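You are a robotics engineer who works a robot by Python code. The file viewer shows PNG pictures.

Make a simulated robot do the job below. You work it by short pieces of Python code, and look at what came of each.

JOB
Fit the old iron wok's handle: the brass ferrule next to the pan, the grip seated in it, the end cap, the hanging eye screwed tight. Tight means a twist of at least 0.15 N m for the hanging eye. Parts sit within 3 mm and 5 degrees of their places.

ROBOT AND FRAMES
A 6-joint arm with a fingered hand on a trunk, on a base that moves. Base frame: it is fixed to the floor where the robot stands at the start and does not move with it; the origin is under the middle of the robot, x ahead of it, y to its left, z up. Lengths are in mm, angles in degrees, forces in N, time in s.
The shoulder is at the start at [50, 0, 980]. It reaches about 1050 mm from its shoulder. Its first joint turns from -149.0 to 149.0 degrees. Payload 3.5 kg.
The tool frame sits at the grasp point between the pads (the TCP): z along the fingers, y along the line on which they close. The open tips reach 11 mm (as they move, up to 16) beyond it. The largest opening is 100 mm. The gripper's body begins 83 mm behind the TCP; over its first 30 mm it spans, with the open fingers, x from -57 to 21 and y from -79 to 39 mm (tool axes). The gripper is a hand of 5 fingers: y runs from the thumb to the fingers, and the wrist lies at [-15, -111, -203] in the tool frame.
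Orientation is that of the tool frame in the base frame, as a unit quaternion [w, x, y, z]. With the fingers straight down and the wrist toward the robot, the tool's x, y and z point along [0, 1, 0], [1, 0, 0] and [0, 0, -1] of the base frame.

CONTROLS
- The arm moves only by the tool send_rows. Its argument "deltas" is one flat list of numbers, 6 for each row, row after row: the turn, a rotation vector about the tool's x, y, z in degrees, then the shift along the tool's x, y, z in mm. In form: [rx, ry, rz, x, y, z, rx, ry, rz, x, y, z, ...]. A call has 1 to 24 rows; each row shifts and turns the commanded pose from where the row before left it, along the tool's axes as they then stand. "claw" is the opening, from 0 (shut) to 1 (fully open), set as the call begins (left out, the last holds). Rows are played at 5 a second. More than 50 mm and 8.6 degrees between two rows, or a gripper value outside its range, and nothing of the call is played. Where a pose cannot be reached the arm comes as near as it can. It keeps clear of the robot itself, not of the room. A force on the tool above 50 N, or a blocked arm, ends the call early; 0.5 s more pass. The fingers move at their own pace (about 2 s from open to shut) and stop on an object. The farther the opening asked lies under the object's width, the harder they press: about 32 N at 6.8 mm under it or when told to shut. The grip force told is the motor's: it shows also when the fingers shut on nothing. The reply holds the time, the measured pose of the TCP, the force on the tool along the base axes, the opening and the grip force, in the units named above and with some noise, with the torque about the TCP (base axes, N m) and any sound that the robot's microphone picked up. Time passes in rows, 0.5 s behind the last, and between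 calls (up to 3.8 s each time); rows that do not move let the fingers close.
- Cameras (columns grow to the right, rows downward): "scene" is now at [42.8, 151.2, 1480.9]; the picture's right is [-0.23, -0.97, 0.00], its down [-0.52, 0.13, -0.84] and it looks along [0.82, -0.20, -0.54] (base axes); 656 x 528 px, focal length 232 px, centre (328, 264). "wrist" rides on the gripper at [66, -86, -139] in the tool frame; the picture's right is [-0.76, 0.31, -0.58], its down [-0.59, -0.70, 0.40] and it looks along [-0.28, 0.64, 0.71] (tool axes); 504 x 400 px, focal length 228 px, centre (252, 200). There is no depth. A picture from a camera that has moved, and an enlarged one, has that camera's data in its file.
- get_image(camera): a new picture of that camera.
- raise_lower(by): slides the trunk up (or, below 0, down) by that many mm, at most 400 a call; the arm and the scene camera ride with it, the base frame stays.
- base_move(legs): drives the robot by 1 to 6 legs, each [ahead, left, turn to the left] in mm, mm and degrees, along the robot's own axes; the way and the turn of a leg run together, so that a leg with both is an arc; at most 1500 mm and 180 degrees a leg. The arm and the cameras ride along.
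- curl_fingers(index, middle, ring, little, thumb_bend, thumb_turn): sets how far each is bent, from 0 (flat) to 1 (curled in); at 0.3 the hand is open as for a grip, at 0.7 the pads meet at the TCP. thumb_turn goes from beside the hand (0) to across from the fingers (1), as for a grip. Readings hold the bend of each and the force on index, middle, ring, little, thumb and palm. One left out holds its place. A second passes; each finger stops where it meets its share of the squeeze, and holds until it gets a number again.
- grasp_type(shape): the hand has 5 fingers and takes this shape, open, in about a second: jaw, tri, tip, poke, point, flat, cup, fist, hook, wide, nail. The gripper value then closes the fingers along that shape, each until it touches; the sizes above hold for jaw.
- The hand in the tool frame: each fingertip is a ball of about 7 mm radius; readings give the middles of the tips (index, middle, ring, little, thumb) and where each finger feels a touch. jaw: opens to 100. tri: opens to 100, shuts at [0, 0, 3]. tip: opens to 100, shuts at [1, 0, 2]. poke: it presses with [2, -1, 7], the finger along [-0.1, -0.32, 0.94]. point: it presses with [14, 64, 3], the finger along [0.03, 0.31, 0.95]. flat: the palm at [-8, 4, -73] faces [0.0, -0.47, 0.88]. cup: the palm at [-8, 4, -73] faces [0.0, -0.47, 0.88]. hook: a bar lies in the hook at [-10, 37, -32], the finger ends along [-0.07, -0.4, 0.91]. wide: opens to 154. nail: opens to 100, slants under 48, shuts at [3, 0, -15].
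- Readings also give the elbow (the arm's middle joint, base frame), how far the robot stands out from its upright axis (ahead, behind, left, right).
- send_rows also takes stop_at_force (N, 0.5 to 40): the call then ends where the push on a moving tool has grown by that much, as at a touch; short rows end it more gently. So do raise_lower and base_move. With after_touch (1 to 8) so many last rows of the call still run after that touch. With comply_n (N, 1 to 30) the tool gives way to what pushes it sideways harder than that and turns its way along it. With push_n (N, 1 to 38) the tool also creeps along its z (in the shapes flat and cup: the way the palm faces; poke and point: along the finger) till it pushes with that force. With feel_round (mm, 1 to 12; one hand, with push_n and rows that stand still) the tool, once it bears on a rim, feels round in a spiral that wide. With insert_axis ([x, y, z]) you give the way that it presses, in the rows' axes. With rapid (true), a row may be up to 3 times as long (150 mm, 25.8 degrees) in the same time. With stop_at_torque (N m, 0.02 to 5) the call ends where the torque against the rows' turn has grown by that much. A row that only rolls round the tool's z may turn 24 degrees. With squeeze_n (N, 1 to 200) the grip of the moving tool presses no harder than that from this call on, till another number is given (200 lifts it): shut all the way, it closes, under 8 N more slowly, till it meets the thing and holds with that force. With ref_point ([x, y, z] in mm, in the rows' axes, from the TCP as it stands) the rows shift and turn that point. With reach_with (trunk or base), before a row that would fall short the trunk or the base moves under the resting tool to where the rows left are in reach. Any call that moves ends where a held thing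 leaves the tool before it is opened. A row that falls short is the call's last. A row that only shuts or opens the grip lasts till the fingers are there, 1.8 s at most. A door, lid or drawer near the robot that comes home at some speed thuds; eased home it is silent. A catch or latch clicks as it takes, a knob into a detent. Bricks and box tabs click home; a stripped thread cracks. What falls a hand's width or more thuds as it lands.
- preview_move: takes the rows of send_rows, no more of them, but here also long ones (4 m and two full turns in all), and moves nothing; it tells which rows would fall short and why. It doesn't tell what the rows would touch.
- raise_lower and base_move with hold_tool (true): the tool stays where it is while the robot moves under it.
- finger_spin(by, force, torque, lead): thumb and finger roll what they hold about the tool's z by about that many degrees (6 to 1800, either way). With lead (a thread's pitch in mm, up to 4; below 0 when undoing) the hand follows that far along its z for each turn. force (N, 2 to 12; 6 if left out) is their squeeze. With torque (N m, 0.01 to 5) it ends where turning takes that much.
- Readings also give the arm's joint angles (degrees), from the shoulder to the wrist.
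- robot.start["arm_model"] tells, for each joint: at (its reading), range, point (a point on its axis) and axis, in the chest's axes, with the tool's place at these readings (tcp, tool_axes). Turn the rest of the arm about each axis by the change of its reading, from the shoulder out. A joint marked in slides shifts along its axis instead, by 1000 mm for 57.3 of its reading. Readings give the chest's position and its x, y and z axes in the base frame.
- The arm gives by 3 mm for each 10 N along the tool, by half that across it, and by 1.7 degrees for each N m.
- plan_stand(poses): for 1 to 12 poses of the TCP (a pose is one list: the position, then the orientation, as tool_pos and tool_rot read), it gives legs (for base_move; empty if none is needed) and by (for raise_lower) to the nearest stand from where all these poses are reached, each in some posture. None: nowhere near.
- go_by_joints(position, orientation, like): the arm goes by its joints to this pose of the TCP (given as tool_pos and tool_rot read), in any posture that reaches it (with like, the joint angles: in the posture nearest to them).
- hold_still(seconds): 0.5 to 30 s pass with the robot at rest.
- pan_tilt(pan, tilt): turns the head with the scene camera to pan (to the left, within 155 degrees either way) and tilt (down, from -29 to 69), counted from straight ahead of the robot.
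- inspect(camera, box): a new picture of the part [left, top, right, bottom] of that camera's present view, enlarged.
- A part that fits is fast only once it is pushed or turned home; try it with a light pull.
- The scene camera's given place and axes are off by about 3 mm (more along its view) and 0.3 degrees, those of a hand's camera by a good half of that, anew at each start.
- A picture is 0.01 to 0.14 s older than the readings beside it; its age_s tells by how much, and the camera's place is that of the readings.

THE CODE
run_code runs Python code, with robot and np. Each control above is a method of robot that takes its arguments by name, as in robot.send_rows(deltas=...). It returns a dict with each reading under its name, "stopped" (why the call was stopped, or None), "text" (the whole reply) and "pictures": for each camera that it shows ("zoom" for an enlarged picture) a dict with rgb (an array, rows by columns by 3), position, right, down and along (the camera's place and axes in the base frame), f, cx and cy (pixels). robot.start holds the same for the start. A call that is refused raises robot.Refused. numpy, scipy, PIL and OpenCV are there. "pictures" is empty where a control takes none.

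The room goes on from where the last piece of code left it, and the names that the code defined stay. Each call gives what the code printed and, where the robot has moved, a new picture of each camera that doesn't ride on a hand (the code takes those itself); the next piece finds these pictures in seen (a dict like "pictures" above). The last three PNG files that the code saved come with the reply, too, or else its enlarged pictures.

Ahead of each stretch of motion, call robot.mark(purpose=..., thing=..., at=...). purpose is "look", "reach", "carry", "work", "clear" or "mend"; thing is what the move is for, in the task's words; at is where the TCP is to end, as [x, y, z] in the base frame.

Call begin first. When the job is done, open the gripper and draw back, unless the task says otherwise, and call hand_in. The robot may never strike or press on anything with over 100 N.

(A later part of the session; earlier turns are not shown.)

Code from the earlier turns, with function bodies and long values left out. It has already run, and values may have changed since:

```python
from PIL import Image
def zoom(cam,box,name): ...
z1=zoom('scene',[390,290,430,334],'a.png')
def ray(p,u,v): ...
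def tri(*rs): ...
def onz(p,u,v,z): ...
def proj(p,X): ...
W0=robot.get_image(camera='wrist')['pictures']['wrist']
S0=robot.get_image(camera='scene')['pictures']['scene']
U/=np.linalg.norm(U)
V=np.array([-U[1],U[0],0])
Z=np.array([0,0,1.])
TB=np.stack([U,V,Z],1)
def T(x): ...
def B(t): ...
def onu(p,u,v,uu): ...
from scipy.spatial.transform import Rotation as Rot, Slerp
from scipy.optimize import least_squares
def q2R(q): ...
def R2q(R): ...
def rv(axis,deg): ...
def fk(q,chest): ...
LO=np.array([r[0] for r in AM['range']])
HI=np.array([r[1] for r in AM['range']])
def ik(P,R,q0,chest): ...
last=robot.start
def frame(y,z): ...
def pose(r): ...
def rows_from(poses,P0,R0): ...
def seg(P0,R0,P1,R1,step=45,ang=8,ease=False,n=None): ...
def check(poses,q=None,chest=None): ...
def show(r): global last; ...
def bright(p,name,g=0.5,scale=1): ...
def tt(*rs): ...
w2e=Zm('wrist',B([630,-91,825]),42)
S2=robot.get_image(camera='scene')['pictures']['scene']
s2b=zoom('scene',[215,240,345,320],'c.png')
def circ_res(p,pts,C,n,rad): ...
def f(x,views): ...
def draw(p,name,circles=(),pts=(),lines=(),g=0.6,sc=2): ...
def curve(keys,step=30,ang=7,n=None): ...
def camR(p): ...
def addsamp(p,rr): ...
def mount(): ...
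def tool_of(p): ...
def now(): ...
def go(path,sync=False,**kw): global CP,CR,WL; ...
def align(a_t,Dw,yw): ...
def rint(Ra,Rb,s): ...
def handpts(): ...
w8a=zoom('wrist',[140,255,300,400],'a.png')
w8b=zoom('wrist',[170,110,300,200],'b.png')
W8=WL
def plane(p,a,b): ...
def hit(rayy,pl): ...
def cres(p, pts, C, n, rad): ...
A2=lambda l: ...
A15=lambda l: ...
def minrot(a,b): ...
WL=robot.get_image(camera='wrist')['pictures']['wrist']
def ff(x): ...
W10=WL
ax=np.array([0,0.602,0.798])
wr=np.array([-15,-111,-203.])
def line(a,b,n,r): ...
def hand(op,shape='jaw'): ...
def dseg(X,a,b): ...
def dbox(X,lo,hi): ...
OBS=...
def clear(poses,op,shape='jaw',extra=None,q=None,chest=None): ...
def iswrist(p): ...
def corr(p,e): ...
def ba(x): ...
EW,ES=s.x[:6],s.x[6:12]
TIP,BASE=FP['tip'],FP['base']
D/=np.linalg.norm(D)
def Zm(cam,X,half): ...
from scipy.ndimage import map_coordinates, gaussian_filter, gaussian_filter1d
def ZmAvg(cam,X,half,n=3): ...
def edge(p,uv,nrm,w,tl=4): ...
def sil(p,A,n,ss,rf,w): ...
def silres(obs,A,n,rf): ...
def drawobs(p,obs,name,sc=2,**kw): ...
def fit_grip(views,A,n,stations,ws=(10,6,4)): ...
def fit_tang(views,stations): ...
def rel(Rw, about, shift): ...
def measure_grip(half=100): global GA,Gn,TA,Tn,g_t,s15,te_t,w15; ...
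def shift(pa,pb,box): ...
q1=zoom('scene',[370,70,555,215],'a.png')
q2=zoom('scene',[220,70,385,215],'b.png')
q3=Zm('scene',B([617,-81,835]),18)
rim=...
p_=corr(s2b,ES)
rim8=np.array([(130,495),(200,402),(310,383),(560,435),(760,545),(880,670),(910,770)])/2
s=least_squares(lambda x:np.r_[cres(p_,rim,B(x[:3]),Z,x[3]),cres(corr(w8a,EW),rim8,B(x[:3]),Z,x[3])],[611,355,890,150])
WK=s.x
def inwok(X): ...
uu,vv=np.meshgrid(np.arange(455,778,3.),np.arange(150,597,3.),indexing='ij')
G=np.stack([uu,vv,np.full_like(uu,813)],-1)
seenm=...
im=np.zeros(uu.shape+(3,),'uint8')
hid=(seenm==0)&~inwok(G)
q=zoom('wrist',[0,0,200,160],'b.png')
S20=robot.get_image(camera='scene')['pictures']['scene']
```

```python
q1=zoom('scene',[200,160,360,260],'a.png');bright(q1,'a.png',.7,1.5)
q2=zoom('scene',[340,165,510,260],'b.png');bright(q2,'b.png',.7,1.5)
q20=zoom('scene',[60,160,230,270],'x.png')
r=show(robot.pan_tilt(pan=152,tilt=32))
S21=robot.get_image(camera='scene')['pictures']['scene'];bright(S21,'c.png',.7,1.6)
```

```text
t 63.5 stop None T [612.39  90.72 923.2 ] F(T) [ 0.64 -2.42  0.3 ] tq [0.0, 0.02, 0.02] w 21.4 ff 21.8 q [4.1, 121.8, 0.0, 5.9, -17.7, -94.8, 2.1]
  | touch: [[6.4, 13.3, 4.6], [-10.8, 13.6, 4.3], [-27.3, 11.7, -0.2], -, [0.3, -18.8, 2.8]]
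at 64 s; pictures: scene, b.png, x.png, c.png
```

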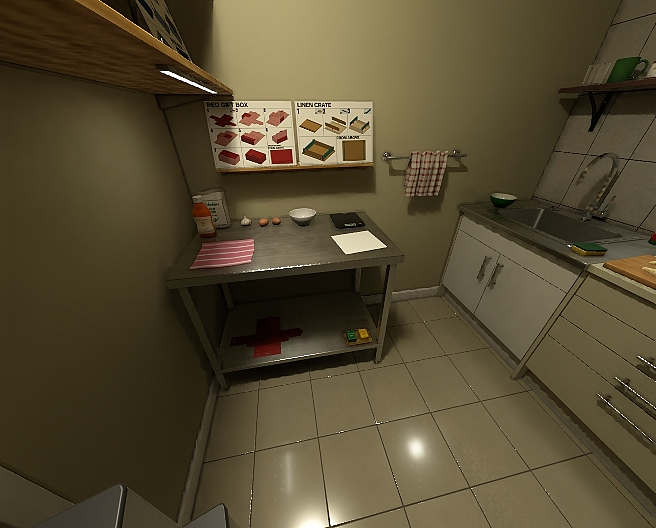

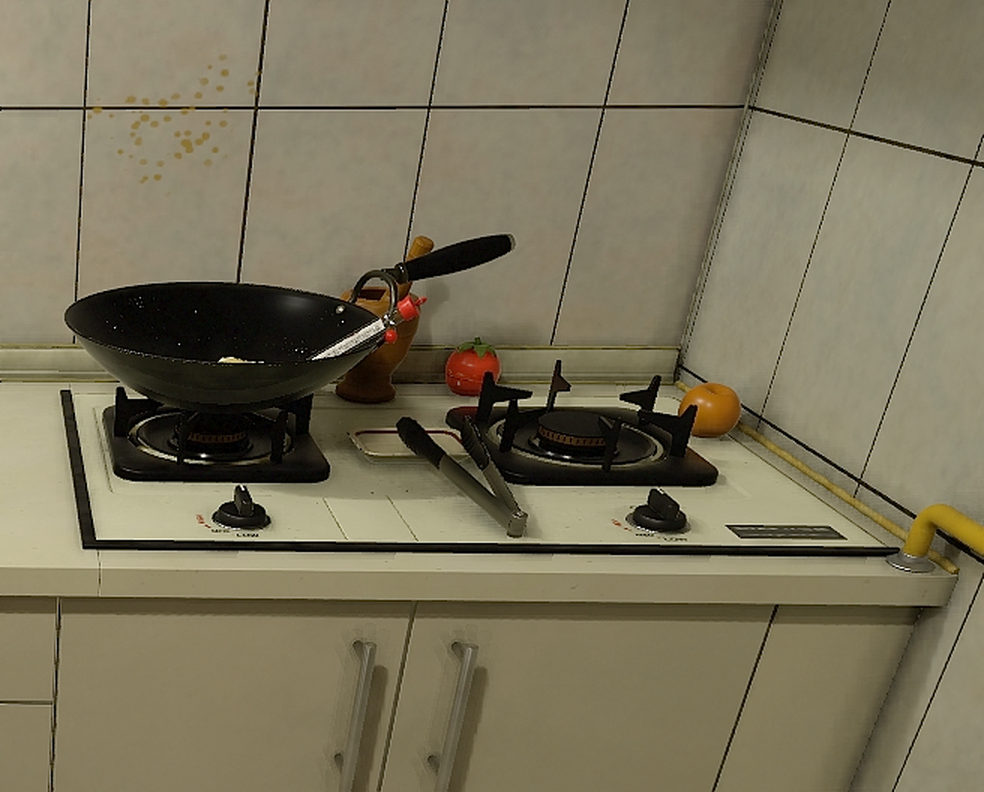

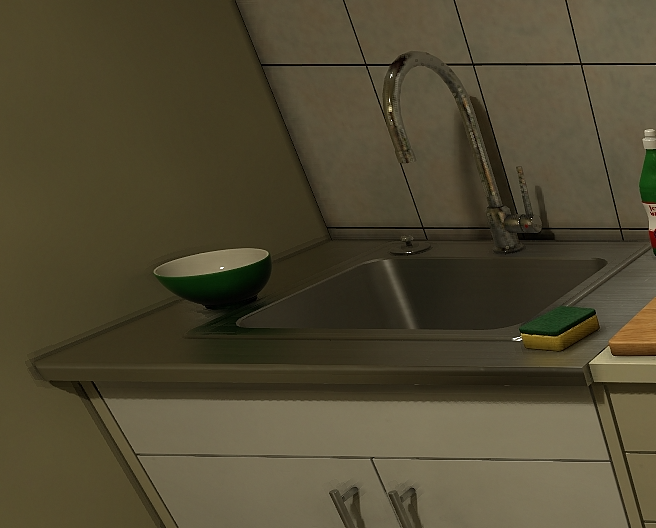

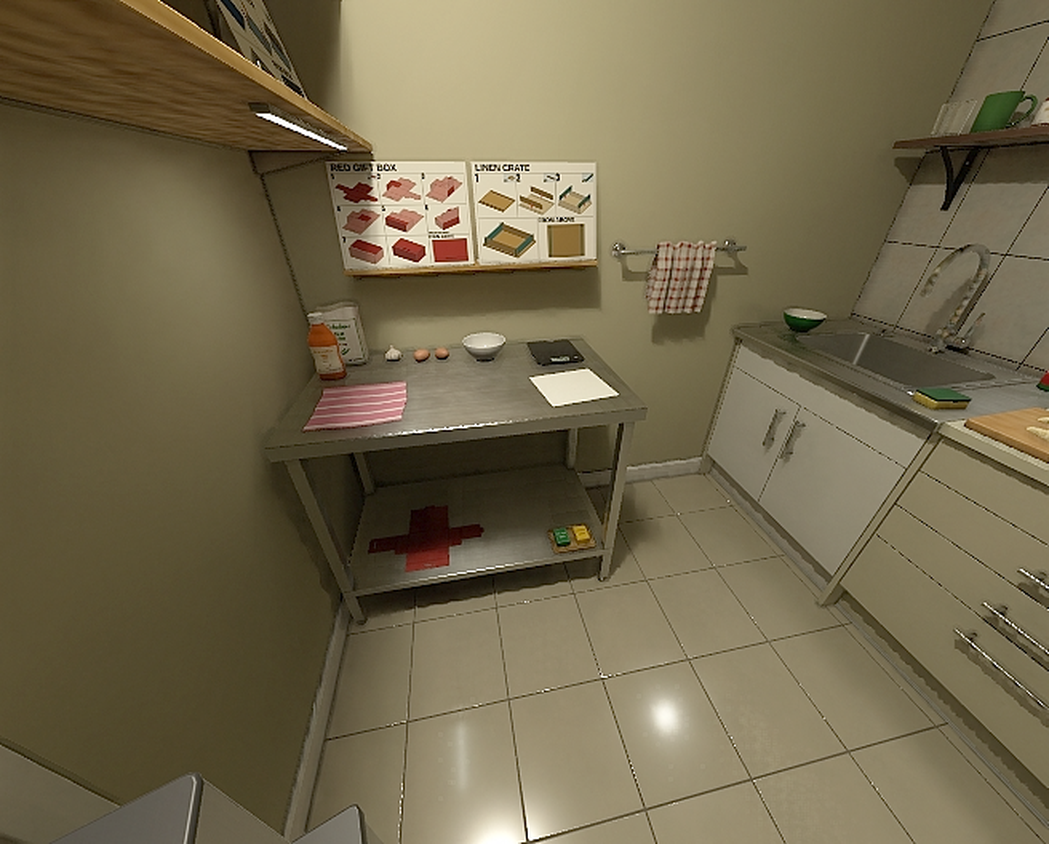

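```python
bright(q1,'a.png',.7,1.5)
q4=zoom('scene',[165,180,405,300],'b.png');bright(q4,'b.png',.6,1.6)
q5=zoom('scene',[200,280,400,400],'c.png');bright(q5,'c.png',.55,1.5)
```

```text
at 64 s; pictures: a.png, b.png, c.png
```

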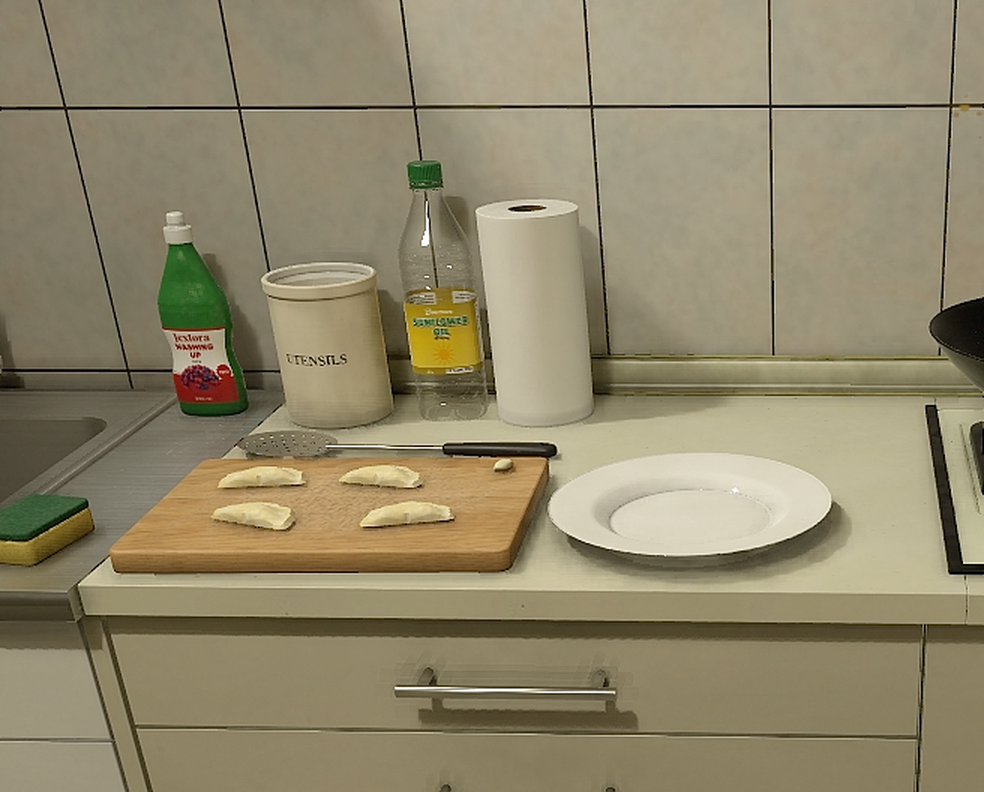

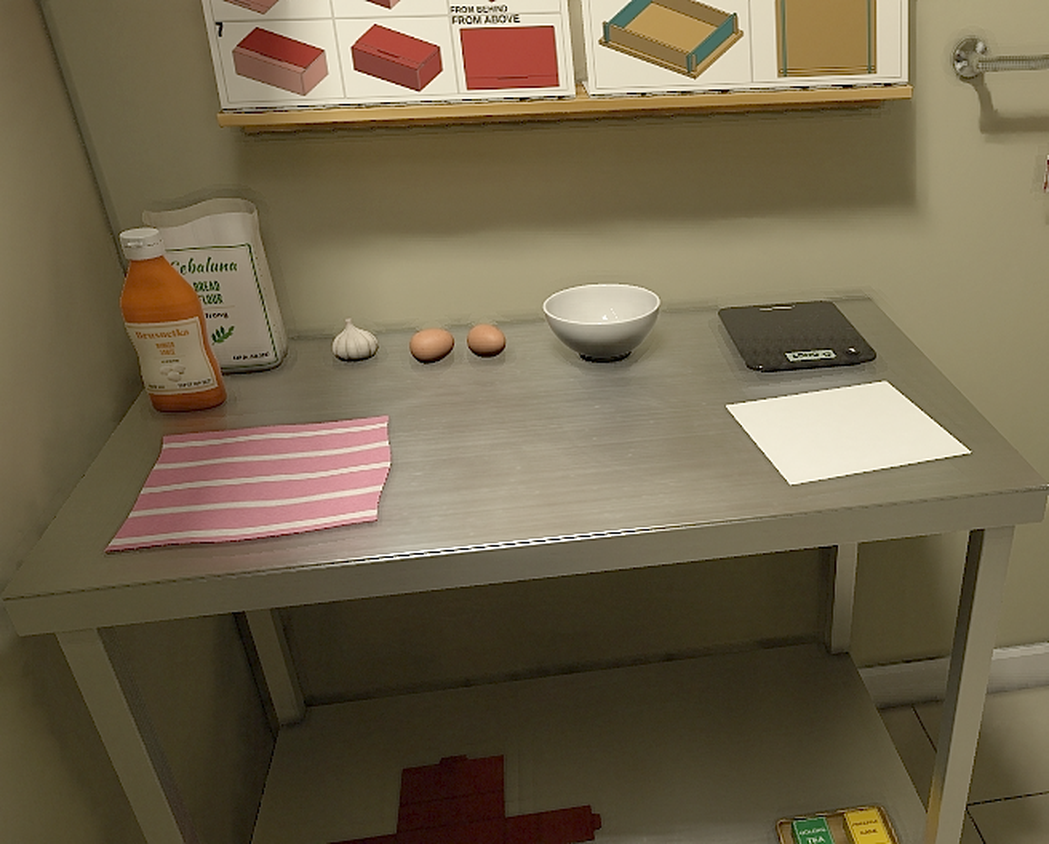

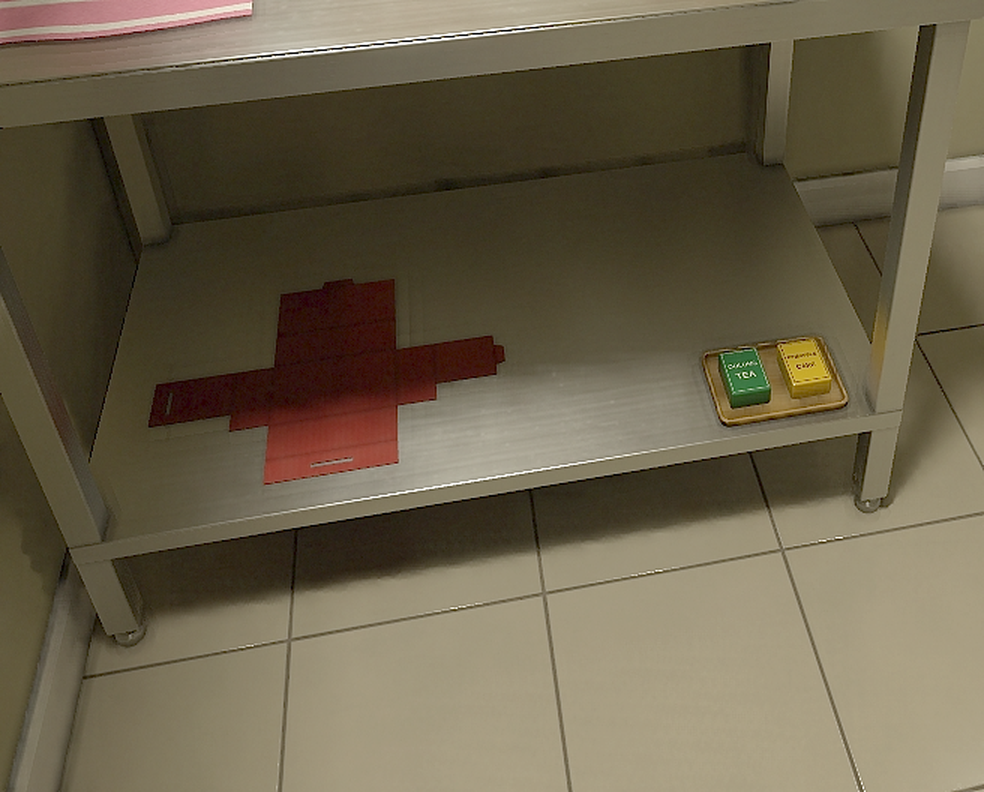

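```python
r=show(robot.pan_tilt(pan=-13.6,tilt=32.5))
def avg(cam,box,n=12):
    ps=[robot.inspect(camera=cam,box=box)['pictures']['zoom'] for i in range(n)];p=dict(ps[-1]);p['rgb']=np.mean([q['rgb'].astype(float) for q in ps],0);return p
def lift(p,name,mx=40,sc=1.5):
    im=gaussian_filter(p['rgb'],(1,1,0));im=np.clip(im/mx,0,1)**.6*255
    Image.fromarray(im.astype('uint8')).resize((int(im.shape[1]*sc),int(im.shape[0]*sc)),Image.LANCZOS).save(name)
qa=avg('scene',[228,240,338,325]);lift(qa,'a.png')
qb=avg('wrist',[0,0,220,175]);lift(qb,'b.png',60,2)
lift(dict(rgb=w8a['rgb'].astype(float)),'c.png',60,2)
```

```text
t 66.4 stop None T [612.45  90.84 923.2 ] F(T) [ 0.46 -2.16 -0.4 ] tq [0.01, -0.01, 0.03] w 21.4 ff 22.2 q [4.1, 121.8, 0.0, 5.9, -17.8, -94.8, 2.2]
  | touch: [[6.2, 13.2, 3.7], [-11.7, 13.2, 4.4], [-26.8, 11.1, 0.3], -, [-1.8, -18.6, 3.3]]
at 66 s; pictures: scene, a.png, b.png, c.png
```

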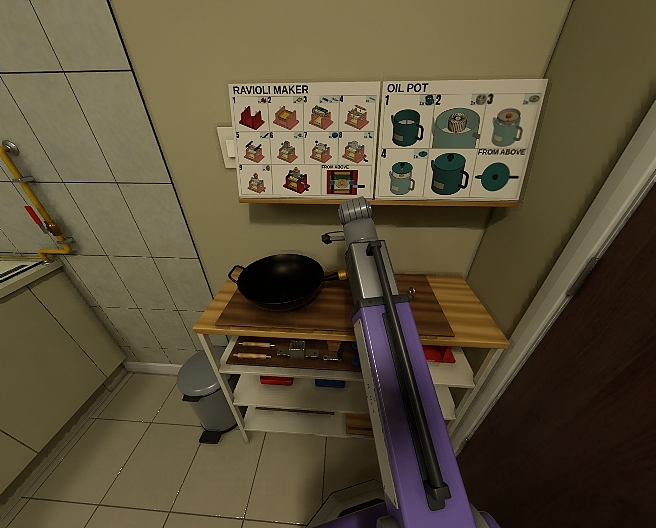

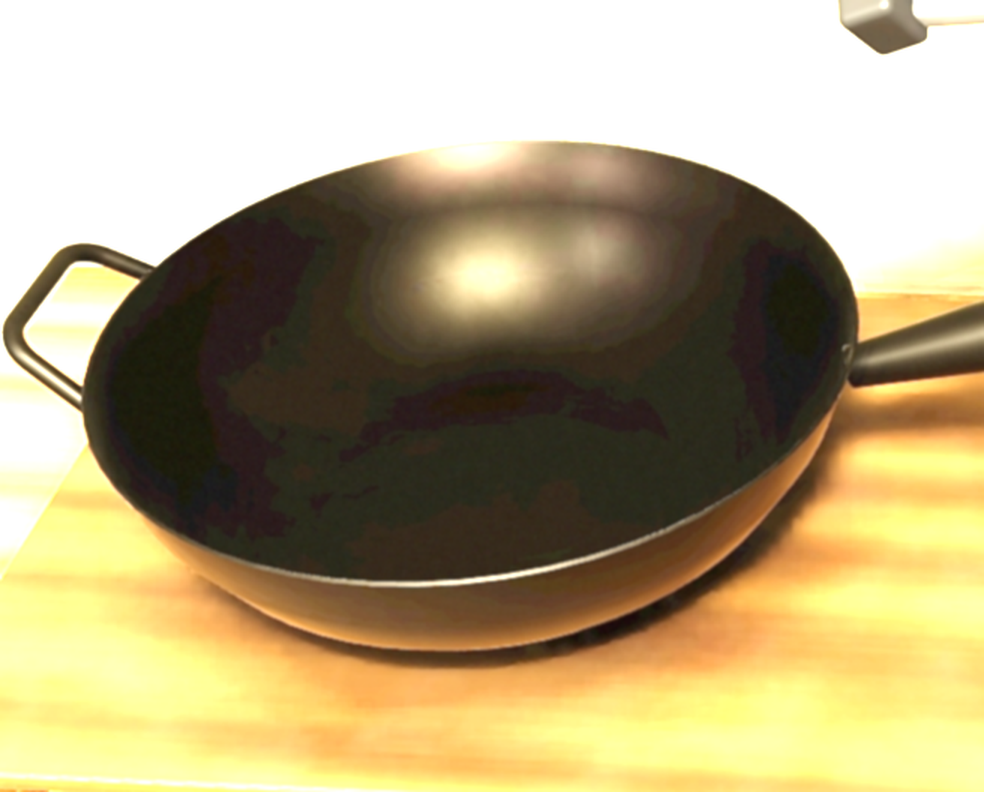

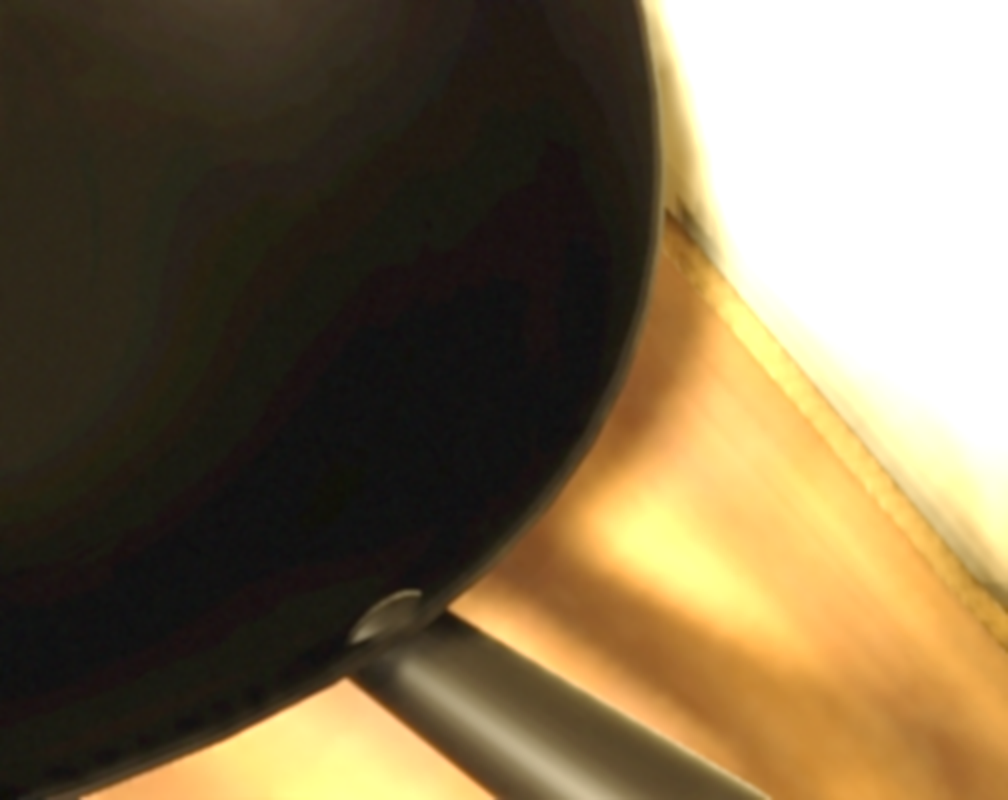

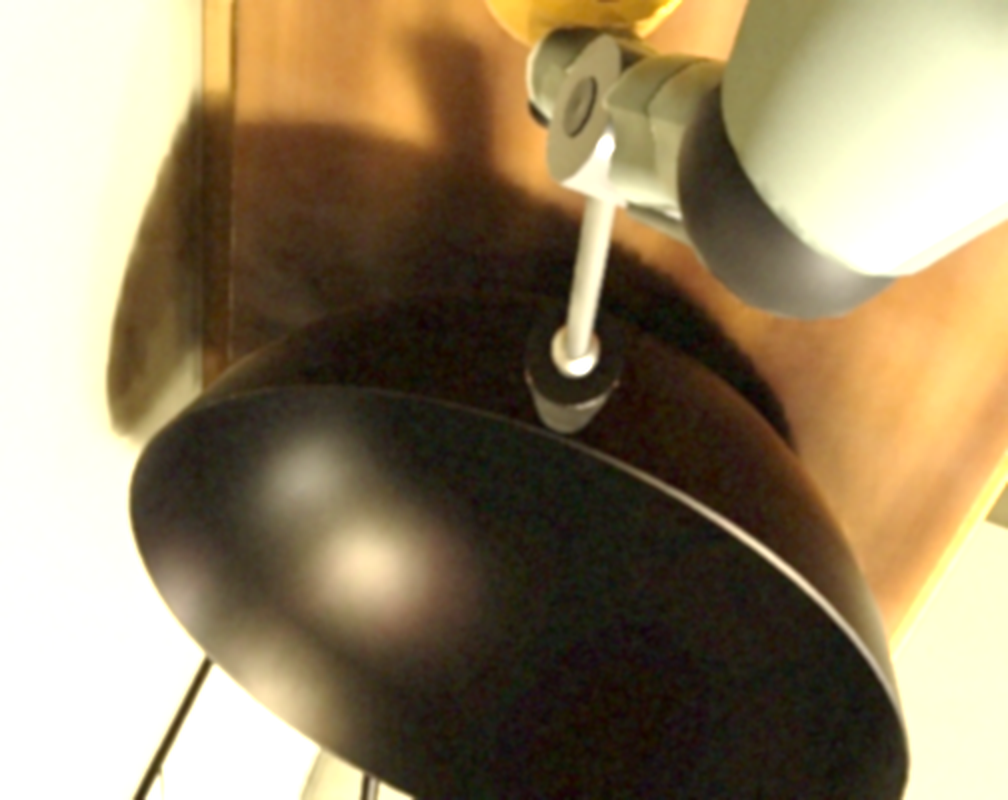

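```python
OBS['wok']=lambda X:np.linalg.norm(np.maximum(0,np.stack([np.linalg.norm(X[:,:2]-[613,352],axis=1)-142,X[:,2]-893],1)),axis=1)+np.maximum(0,790-X[:,2])
OBS['helper']=lambda X:dbox(X,[555,480,865],[670,550,910])
OBS['board']=lambda X:dbox(X,[450,-315,0],[780,600,808.3])
OBS['bin']=lambda X:dbox(X,[480,620,0],[780,900,480])
OBS['grip']=lambda X:dseg(X,T(TIP+D*40),T(TIP+D*140))-18
OBS['base']=lambda X:np.linalg.norm(np.maximum(0,np.stack([np.linalg.norm(X[:,:2],axis=1)-315,X[:,2]-400],1)),axis=1)
for n_,(u,v) in dict(s1=(221,361),s2=(232,399),s3=(242,427),bin=(198,372)).items(): print(n_,T(onu(S2,u,v,462 if n_!='bin' else 640)))
def mincl(P,R,q,S,chest):
    X=(P+S[:,:3]@R.T)@TB; rad=S[:,3]
    _,_,pts=fk(q,chest); W_=pts[5]; fa=(W_-pts[1])/np.linalg.norm(W_-pts[1]); j6=np.cross(fa,R@ax);j6/=np.linalg.norm(j6)
    E=np.array([list(W_+j6*s)+[40] for s in (-25,0,25)]+[list(W_-fa*s)+[52] for s in (60,110,160,220,280)])
    X=np.r_[X,E[:,:3]@TB];rad=np.r_[rad,E[:,3]]
    return min((f(X)-rad).min() for f in OBS.values())
cM,MM=mount()
def campic(P,R):
    Rc=R@MM;return dict(position=P+R@cM,right=Rc[:,0],down=Rc[:,1],along=Rc[:,2],f=228,cx=252,cy=200)
def inview(p,Gw):
    X=Gw-p['position'];zz=X@p['along'];u_=p['cx']+p['f']*(X@p['right'])/zz;v_=p['cy']+p['f']*(X@p['down'])/zz
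    return (zz>0)&(u_>3)&(v_>3)&(u_<501)&(v_<397)&~((u_>245)&(v_>145))&~((u_>205)&(v_>270)&(v_<325))
Hd=G[hid&(np.hypot(uu-WK[0],vv-WK[1])>108)][::3]
S_=hand(55);rng=np.random.default_rng(0);best=[];chest=np.array(last['chest position'])
for i in range(6000):
    yaw,lean,tilt=rng.uniform(-70,20),rng.uniform(-10,50),rng.uniform(0,45)
    R_=rv(Z,yaw)@rv(U,lean)@rv(V,-tilt)@frame(U,-Z);P_=B([rng.uniform(620,740),rng.uniform(470,620),rng.uniform(830,960)])
    if np.linalg.norm(P_+R_@wr-[50,0,830])>795: continue
    p=campic(P_,R_);c_=T(p['position']);vis=inview(p,Hd@TB.T)
    for t in np.linspace(0,.6,25): vis&=~inwok(Hd+(c_-Hd)*t)
    best.append((vis.mean(),yaw,lean,tilt,P_,R_))
best.sort(key=lambda b:-b[0]);cand=[]
for b_ in best[:120]:
    q,e=ik(b_[4],b_[5],[-25,105,0,15,-10,-60,40],chest);c_=mincl(b_[4],b_[5],q,S_,chest)
    if c_>18 and e<.5: cand.append(b_);print(np.round(b_[:4],2),T(b_[4]).round(),q.round(),round(c_))
    if len(cand)>7:break
```

```text
s1 [462.   548.05 627.87]
s2 [462.   565.64 382.05]
s3 [462.   573.88 141.72]
bin [640.   841.22 257.79]
[  0.52 -20.88  -5.73  15.96] [701. 486. 954.] [-30. 112.   0.  18. -50. -89.  55.] 22
at 66 s; pictures: none, as the robot has not moved
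```

```python
Hd=G[hid&(np.hypot(uu-WK[0],vv-WK[1])>112)&(uu>640)][::3]
def score(P_,R_):
    p=campic(P_,R_);c_=T(p['position']);vis=inview(p,Hd@TB.T)
    for t in np.linspace(0,.6,25): vis&=~inwok(Hd+(c_-Hd)*t)
    return vis.mean()
S_=hand(30);best=[]
Rs=Rot.random(150000,random_state=1).as_matrix()
for R_ in Rs:
    cam=np.array([rng.uniform(660,752),rng.uniform(-100,620),rng.uniform(850,1085)])
    P_=B(cam)-R_@cM;W_=P_+R_@wr-[50,0,830];L_=np.linalg.norm(W_)
    if L_>800 or L_<490 or (R_@ax)@W_/L_<-0.35: continue
    t_=T(P_)
    if t_[0]>755 or t_[2]<825: continue
    if (B([720,410,812])-B(cam))@(R_@MM[:,2])<0: continue
    X=(P_+S_[:,:3]@R_.T)@TB
    if min((f_(X)-S_[:,3]).min() for f_ in OBS.values())<12: continue
    best.append((score(P_,R_),P_,R_))
best.sort(key=lambda b:-b[0]);cand=[];print(len(best))
for b_ in best[:200]:
    for q0_ in ([0,105,0,10,0,-70,0],[0,105,0,10,40,-70,100]):
        q,e=ik(b_[1],b_[2],q0_,chest)
        if e<.5 and (q>=LO).all() and (q<=HI).all():
            c_=mincl(b_[1],b_[2],q,S_,chest)
            if c_>12: cand.append(b_);print(round(b_[0],2),T(b_[1]).round(),'cam',T(b_[1]+b_[2]@cM).round(),q.round(),round(c_))
            break
    if len(cand)>14:break
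```

```text
1410
0.66 [707. 427. 932.] cam [ 661.  578. 1010.] [ -30.  105.    0.   17.  -74. -102.   88.] 14
0.57 [735.  62. 970.] cam [714. -87. 878.] [ 32.  99.   0.   9. -80.  92. -10.] 16
0.54 [728.  68. 857.] cam [ 675. -100.  859.] [  31.   99.    0.   12.   79. -106. -131.] 17
0.5 [ 721.   73. 1011.] cam [726. -81. 924.] [ 32. 103.   0.  11. -80. 101.  -6.] 28
0.49 [696.  78. 934.] cam [731. -94. 918.] [ 32.  97.   0.   8.  89. -96. 103.] 12
0.47 [ 724.  147. 1017.] cam [736.  -8. 932.] [ 25. 102.   0.   8. -80.  86. -36.] 13
0.47 [716.  86. 935.] cam [680. -79. 886.] [  31.  102.    0.   11.   91. -104. -147.] 13
0.46 [ 714.  129. 1023.] cam [724. -17. 925.] [ 27. 103.   0.  11. -75. 101.   4.] 30
0.46 [ 720.   57. 1056.] cam [739. -97. 971.] [ 32. 104.   0.   9. -76.  92. -42.] 16
0.44 [736. 136. 954.] cam [683. -19. 888.] [  26.  102.    0.   10.   92.  -91. -153.] 14
0.43 [ 700.   87. 1019.] cam [709. -70. 938.] [ 31. 105.   0.  12. -79. 109.  15.] 32
0.43 [ 711.  145. 1040.] cam [729.  -5. 949.] [ 26. 105.   0.  10. -78.  97. -10.] 25
0.43 [ 700.   67. 1042.] cam [727. -94. 976.] [ 33. 107.   0.  11. -84. 106. -14.] 18
0.4 [675.  80. 895.] cam [727. -63. 983.] [  31.  100.    0.   10.   71. -104.   53.] 14
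0.36 [668.  68. 938.] cam [ 729.  -78. 1015.] [  32.  101.    0.   12.   80. -110.   45.] 18
at 66 s; pictures: none, as the robot has not moved
```

```python
e1=corr(w2e,EW);e2=corr(w8b,EW);e3=q3;e4=corr(z1,ES)
b1=A2([(458,640),(490,715),(570,752),(660,715),(704,635)]);t1=A2([(490,632),(520,675),(570,692),(630,673),(662,628),(605,449)])
b2=A2([(778,270),(800,222),(845,207),(895,228),(917,275)]);t2=A2([(787,275),(805,255),(835,249),(865,260),(880,280)])
b3=A15([(480,563),(515,570),(555,560),(577,525)]);t3=A15([(451,435),(465,414),(470,460),(510,476)])
def fe(x):
    Cb=B([x[0],x[1],x[2]]);Ct=Cb+Z*x[3]
    return np.r_[cres(e1,b1,Cb,Z,x[4]),cres(e1,t1,Ct,Z,x[5]),cres(e2,b2,Cb,Z,x[4]),cres(e2,t2,Ct,Z,x[5]),cres(e3,b3,Cb,Z,x[4]),cres(e3,t3,Ct,Z,x[5]),(x[2]-807.7)*2]
s=least_squares(fe,[618,-82,807.7,18,10.5,7.5],loss='soft_l1',f_scale=.4);x=s.x;print(x,np.abs(s.fun).max());EY=x
rc,e_=tri(ray(e3,533/1.5,360/1.5),ray(e1,572/2,548/2),ray(e2,821/2,327/2));print('ring centre',T(rc),e_)
for p,a_,b_ in ((e1,(368,552),(776,555)),(e2,(709,338),(934,318))):
    A_,B__=onz(p,a_[0]/2,a_[1]/2,rc[2]),onz(p,b_[0]/2,b_[1]/2,rc[2]);d_=T(A_-B__);print(np.linalg.norm(d_),np.degrees(np.arctan2(d_[1],d_[0])),T((A_+B__)/2))
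Cb=B(x[:3]);cs=[(Cb,Z,x[4]),(Cb+Z*x[3],Z,x[5])]
draw(e3,'a.png',circles=cs,pts=[rc],sc=1.5,g=.5);draw(e1,'b.png',circles=cs,pts=[rc],g=.5)
```

```text
[619.93 -82.47 808.44  14.55  10.93   7.85] 1.9534320755436936
ring centre [619.49 -82.49 838.31] [0.31028482656768736, 0.4993939788929879, 0.5049627881062632]
32.31620077294982 18.664549156009983 [619.62 -82.49 838.31]
33.09979891418046 20.248436811621982 [619.47 -81.78 838.31]
at 66 s; pictures: a.png, b.png
```

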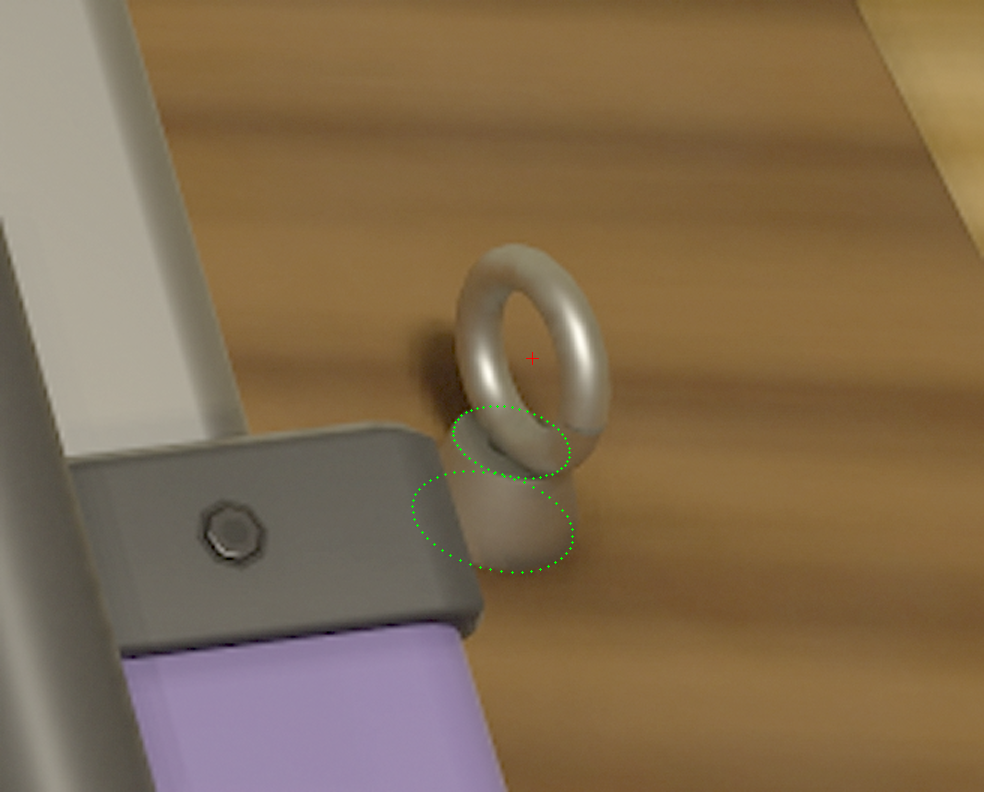

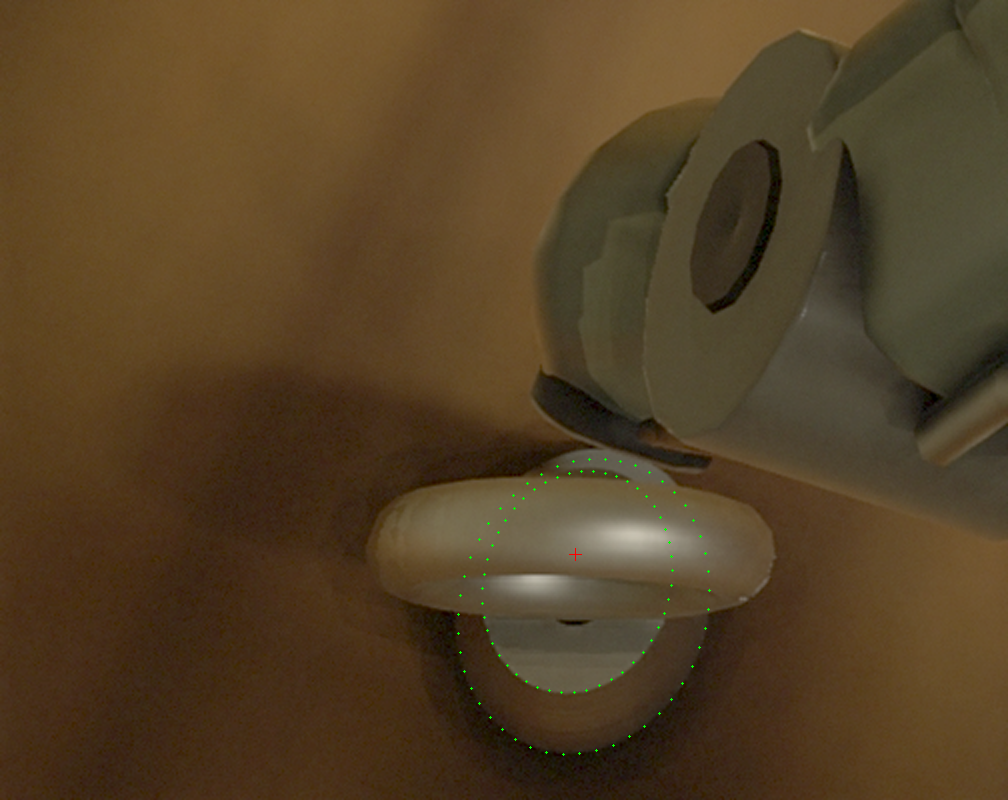

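```python
b0=cand[0];bs,bP,bR=b0;bq,_=ik(bP,bR,[-30,105,0,17,-74,-102,88],chest)
for i in range(500):
    P_=bP+rng.normal(0,8,3);R_=Rot.from_rotvec(rng.normal(0,.07,3)).as_matrix()@bR
    if np.linalg.norm(P_+R_@wr-[50,0,830])>800: continue
    sc=score(P_,R_)
    if sc<=bs: continue
    q,e=ik(P_,R_,bq,chest)
    if e>.5 or abs(q[5])>108 or mincl(P_,R_,q,S_,chest)<18: continue
    bs,bP,bR,bq=sc,P_,R_,q
print(bs,T(bP),T(bP+bR@cM),bq,[T(c).round(2) for c in bR.T])
p=campic(bP,bR);c_=T(p['position']);vis=inview(p,G.reshape(-1,3)@TB.T).reshape(uu.shape)
for t in np.linspace(0,.6,60): vis&=~inwok(G+(c_-G)*t)
im2=im.copy();im2[hid&vis]=(0,200,0);Image.fromarray(im2[::-1,::-1]).resize((im.shape[1]*5,im.shape[0]*5),0).save('a.png')
CP,CR=now()
keys=[(CP,CR),(CP-CR[:,2]*42-U*4,CR),(B([600,170,1000]),rint(CR,bR,.2)),(B([630,320,975]),rint(CR,bR,.65)),(bP,bR)]
path=curve(keys,step=30,ang=7.8);print(len(path));clear(path,55)
```

```text
0.8074074074074075 [677.43 437.12 937.81] [638.91 597.69 999.64] [ -31.73  106.57    0.     18.3   -70.83 -106.63   64.56] [array([ 0.72,  0.66, -0.22]), array([ 0.67, -0.56,  0.48]), array([ 0.2 , -0.5 , -0.85])]
14
[615.  96. 953.] q [  3. 124.   7. -18. -97.   2.] {'grip': 17}
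[613. 110. 974.] q [  1.  125.    7.6 -21.  -98.    4. ] {'ledge': 26}
[606. 136. 991.] q [ -3.  127.    7.8 -26.  -99.    9. ] {'ledge': 17}
[ 600.  165. 1000.] q [  -8.   127.     8.1  -31.  -100.    14. ] {'ledge': 20}
[601. 192. 999.] q [-12.  126.    8.4 -36.  -99.   20. ] {'ledge': 23}
[605. 221. 996.] q [-15.  124.    8.9 -41.  -99.   26. ] {'ledge': 24}
[611. 250. 991.] q [-19.  122.    9.6 -46.  -99.   31. ] {'ledge': 26}
[619. 278. 984.] q [ -22.   119.    10.5  -51.  -100.    37. ] {'ledge': 28}
[626. 307. 978.] q [ -24.   117.    11.5  -55.  -100.    42. ] {}
[634. 334. 972.] q [ -26.   115.    12.6  -59.  -101.    47. ] {}
[643. 360. 965.] q [ -28.   113.    13.9  -62.  -102.    52. ] {}
[653. 386. 956.] q [ -30.   111.    15.2  -65.  -104.    56. ] {}
[665. 412. 947.] q [ -31.   109.    16.7  -68.  -105.    61. ] {'wok': 26}
[677. 437. 938.] q [ -32.   107.    18.3  -71.  -107.    65. ] {'wok': 15, 'helper': 15}
at 66 s; pictures: a.png
```

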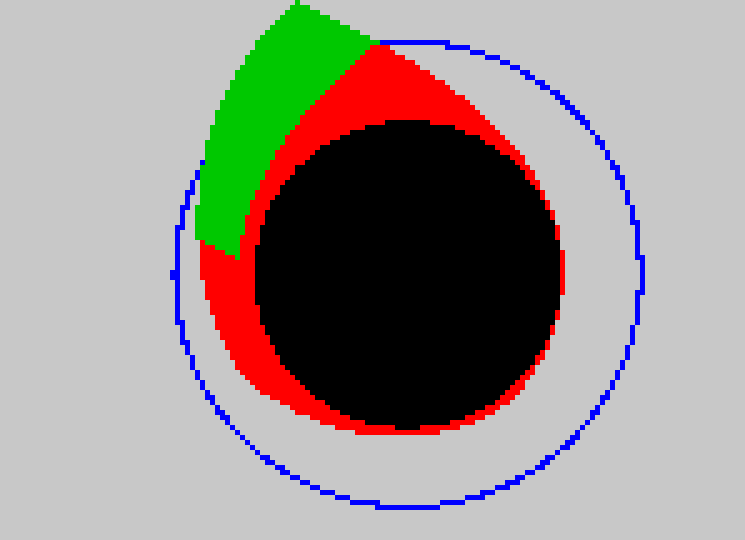

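```python
full=[(CP,CR)]*3+path
print(robot.preview_move(deltas=rows_from(full,CP,CR))['text'][:120])
robot.mark(purpose='clear',thing='grip',at=list(path[1][0]))
r=go(full[:5],claw=0.55)
w22=Zm('wrist',TIP+D*80,130)
robot.mark(purpose='look',thing='end cap',at=list(bP))
r=go(full[5:])
W22=WL;bright(WL,'a.png',.45,2)
w22b=Zm('wrist',B([720,430,810]),90);bright(w22b,'b.png',.4,2)
s22=Zm('scene',TIP+D*70,45);draw(s22,'c.png',sc=1.5,pts=[TIP])
```

```text
every row is in reach
fingertips at the last pose, as now bent (base frame): [[789.0, 206.0, 944.0], [774.0, 199.0, 948.
t 69.7 stop None T [614.74 107.24 973.8 ] F(T) [0.59 0.81 0.1 ] tq [-0.02, 0.01, 0.02] w 55.7 ff 0.1 q [1.8, 125.5, 0.0, 7.5, -20.4, -98.0, 4.0]
  tool [613.04 107.3  972.91] cmd-meas [0.21 2.29 0.95] [ 0.03 -0.11  0.09]
t 73.2 stop None T [676.2  434.35 939.4 ] F(T) [-0.39 -0.43  0.2 ] tq [0.0, -0.04, -0.05] w 55.7 ff 0.0 q [-31.5, 107.0, 0.0, 18.1, -70.5, -106.5, 64.2]
  tool [677.05 435.49 940.23] cmd-meas [ 0.38  1.64 -2.42] [-0.22 -0.05  0.21]
at 73 s; pictures: scene, a.png, b.png, c.png
```

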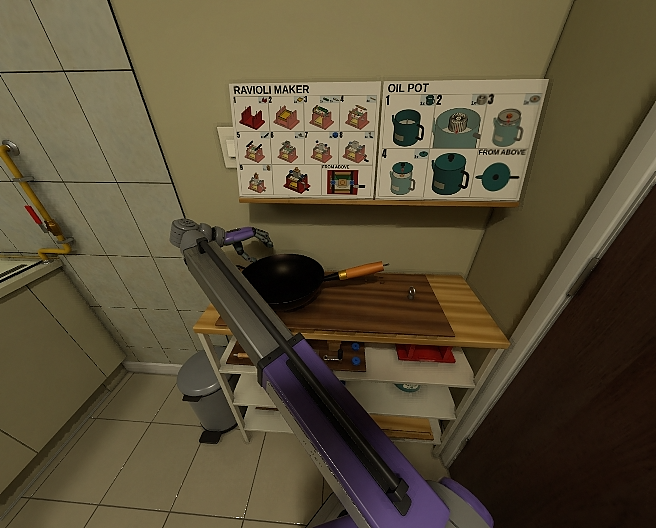

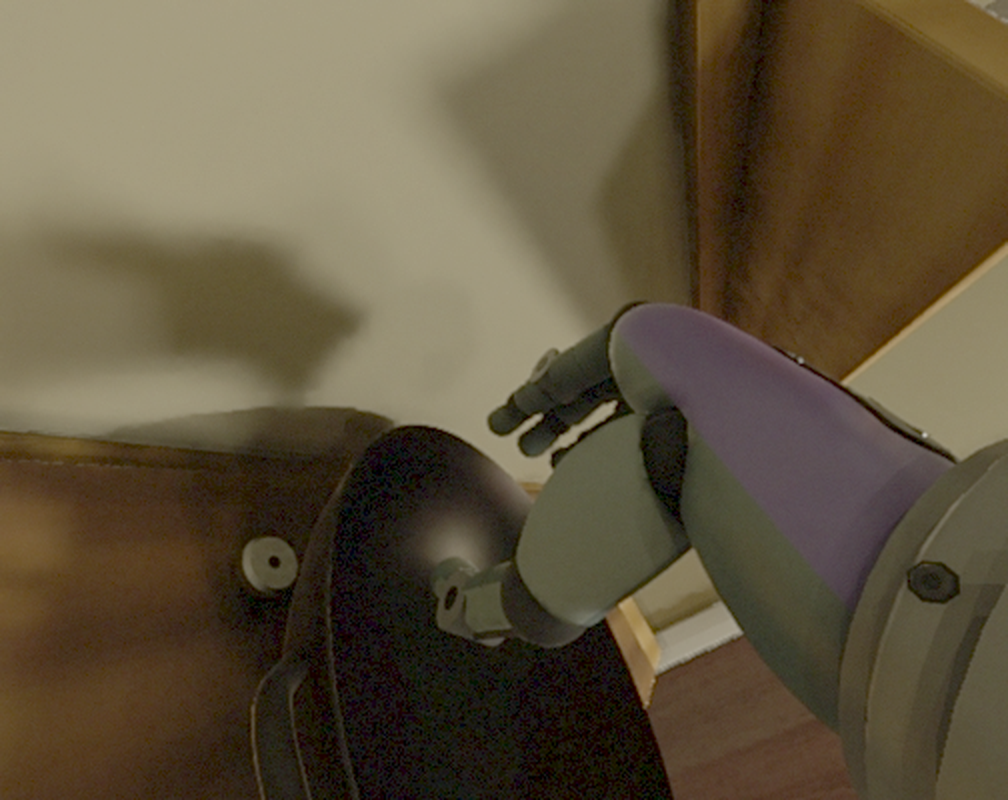

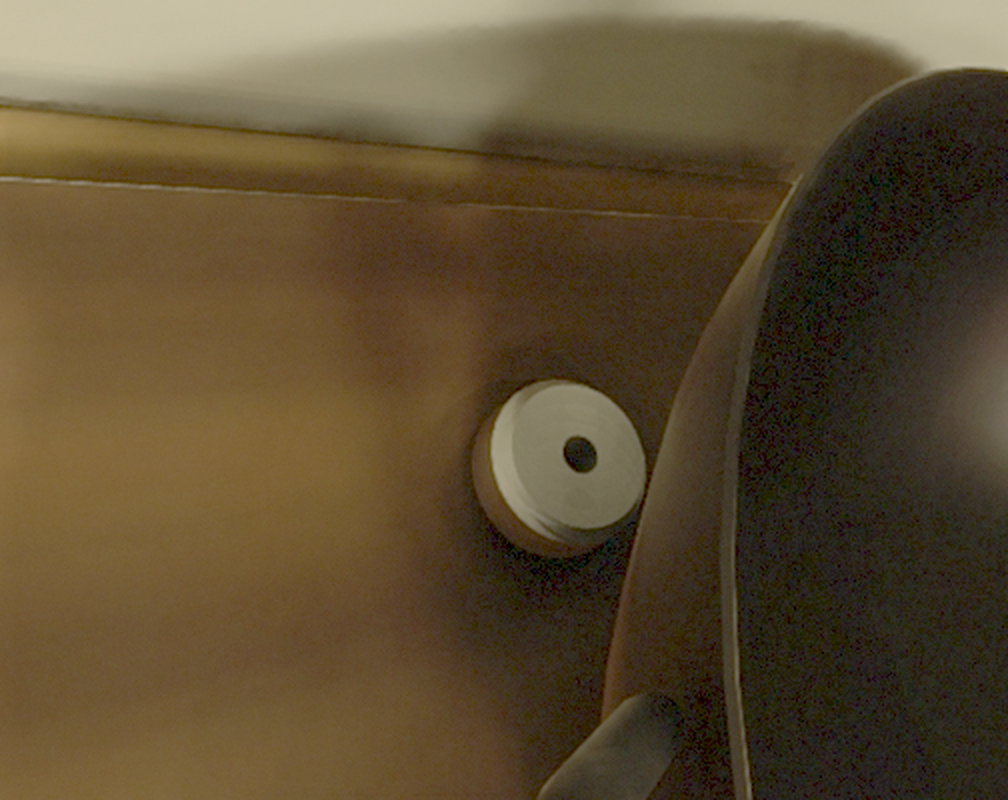

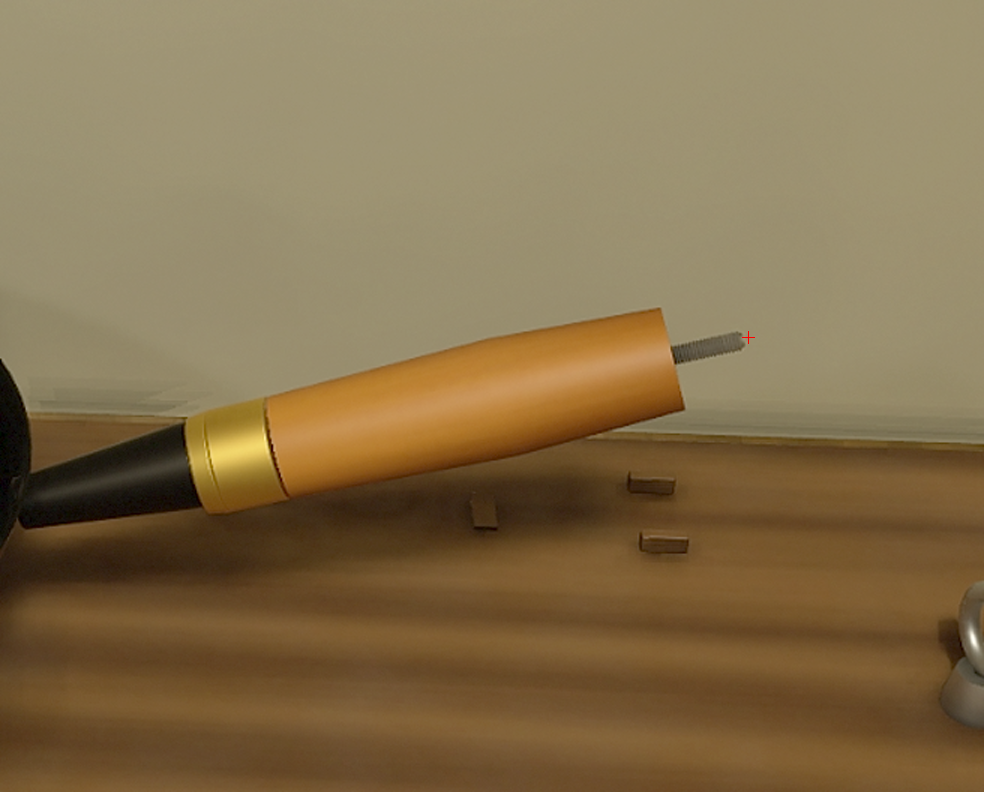

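```python
w22c=ZmAvg('wrist',onz(w22b,560/2,465/2,815),42,6);draw(w22c,'a.png',g=.4)
w22d=corr(avg('wrist',[60,190,324,400],6),EW);draw(w22d,'b.png',g=.35)
for z in (808,814,818): print(T(onz(w22b,580/2,454/2,z)))
```

```text
[711.28 416.59 808.  ]
[709.07 422.14 814.  ]
[707.6  425.85 818.  ]
at 73 s; pictures: a.png, b.png
```

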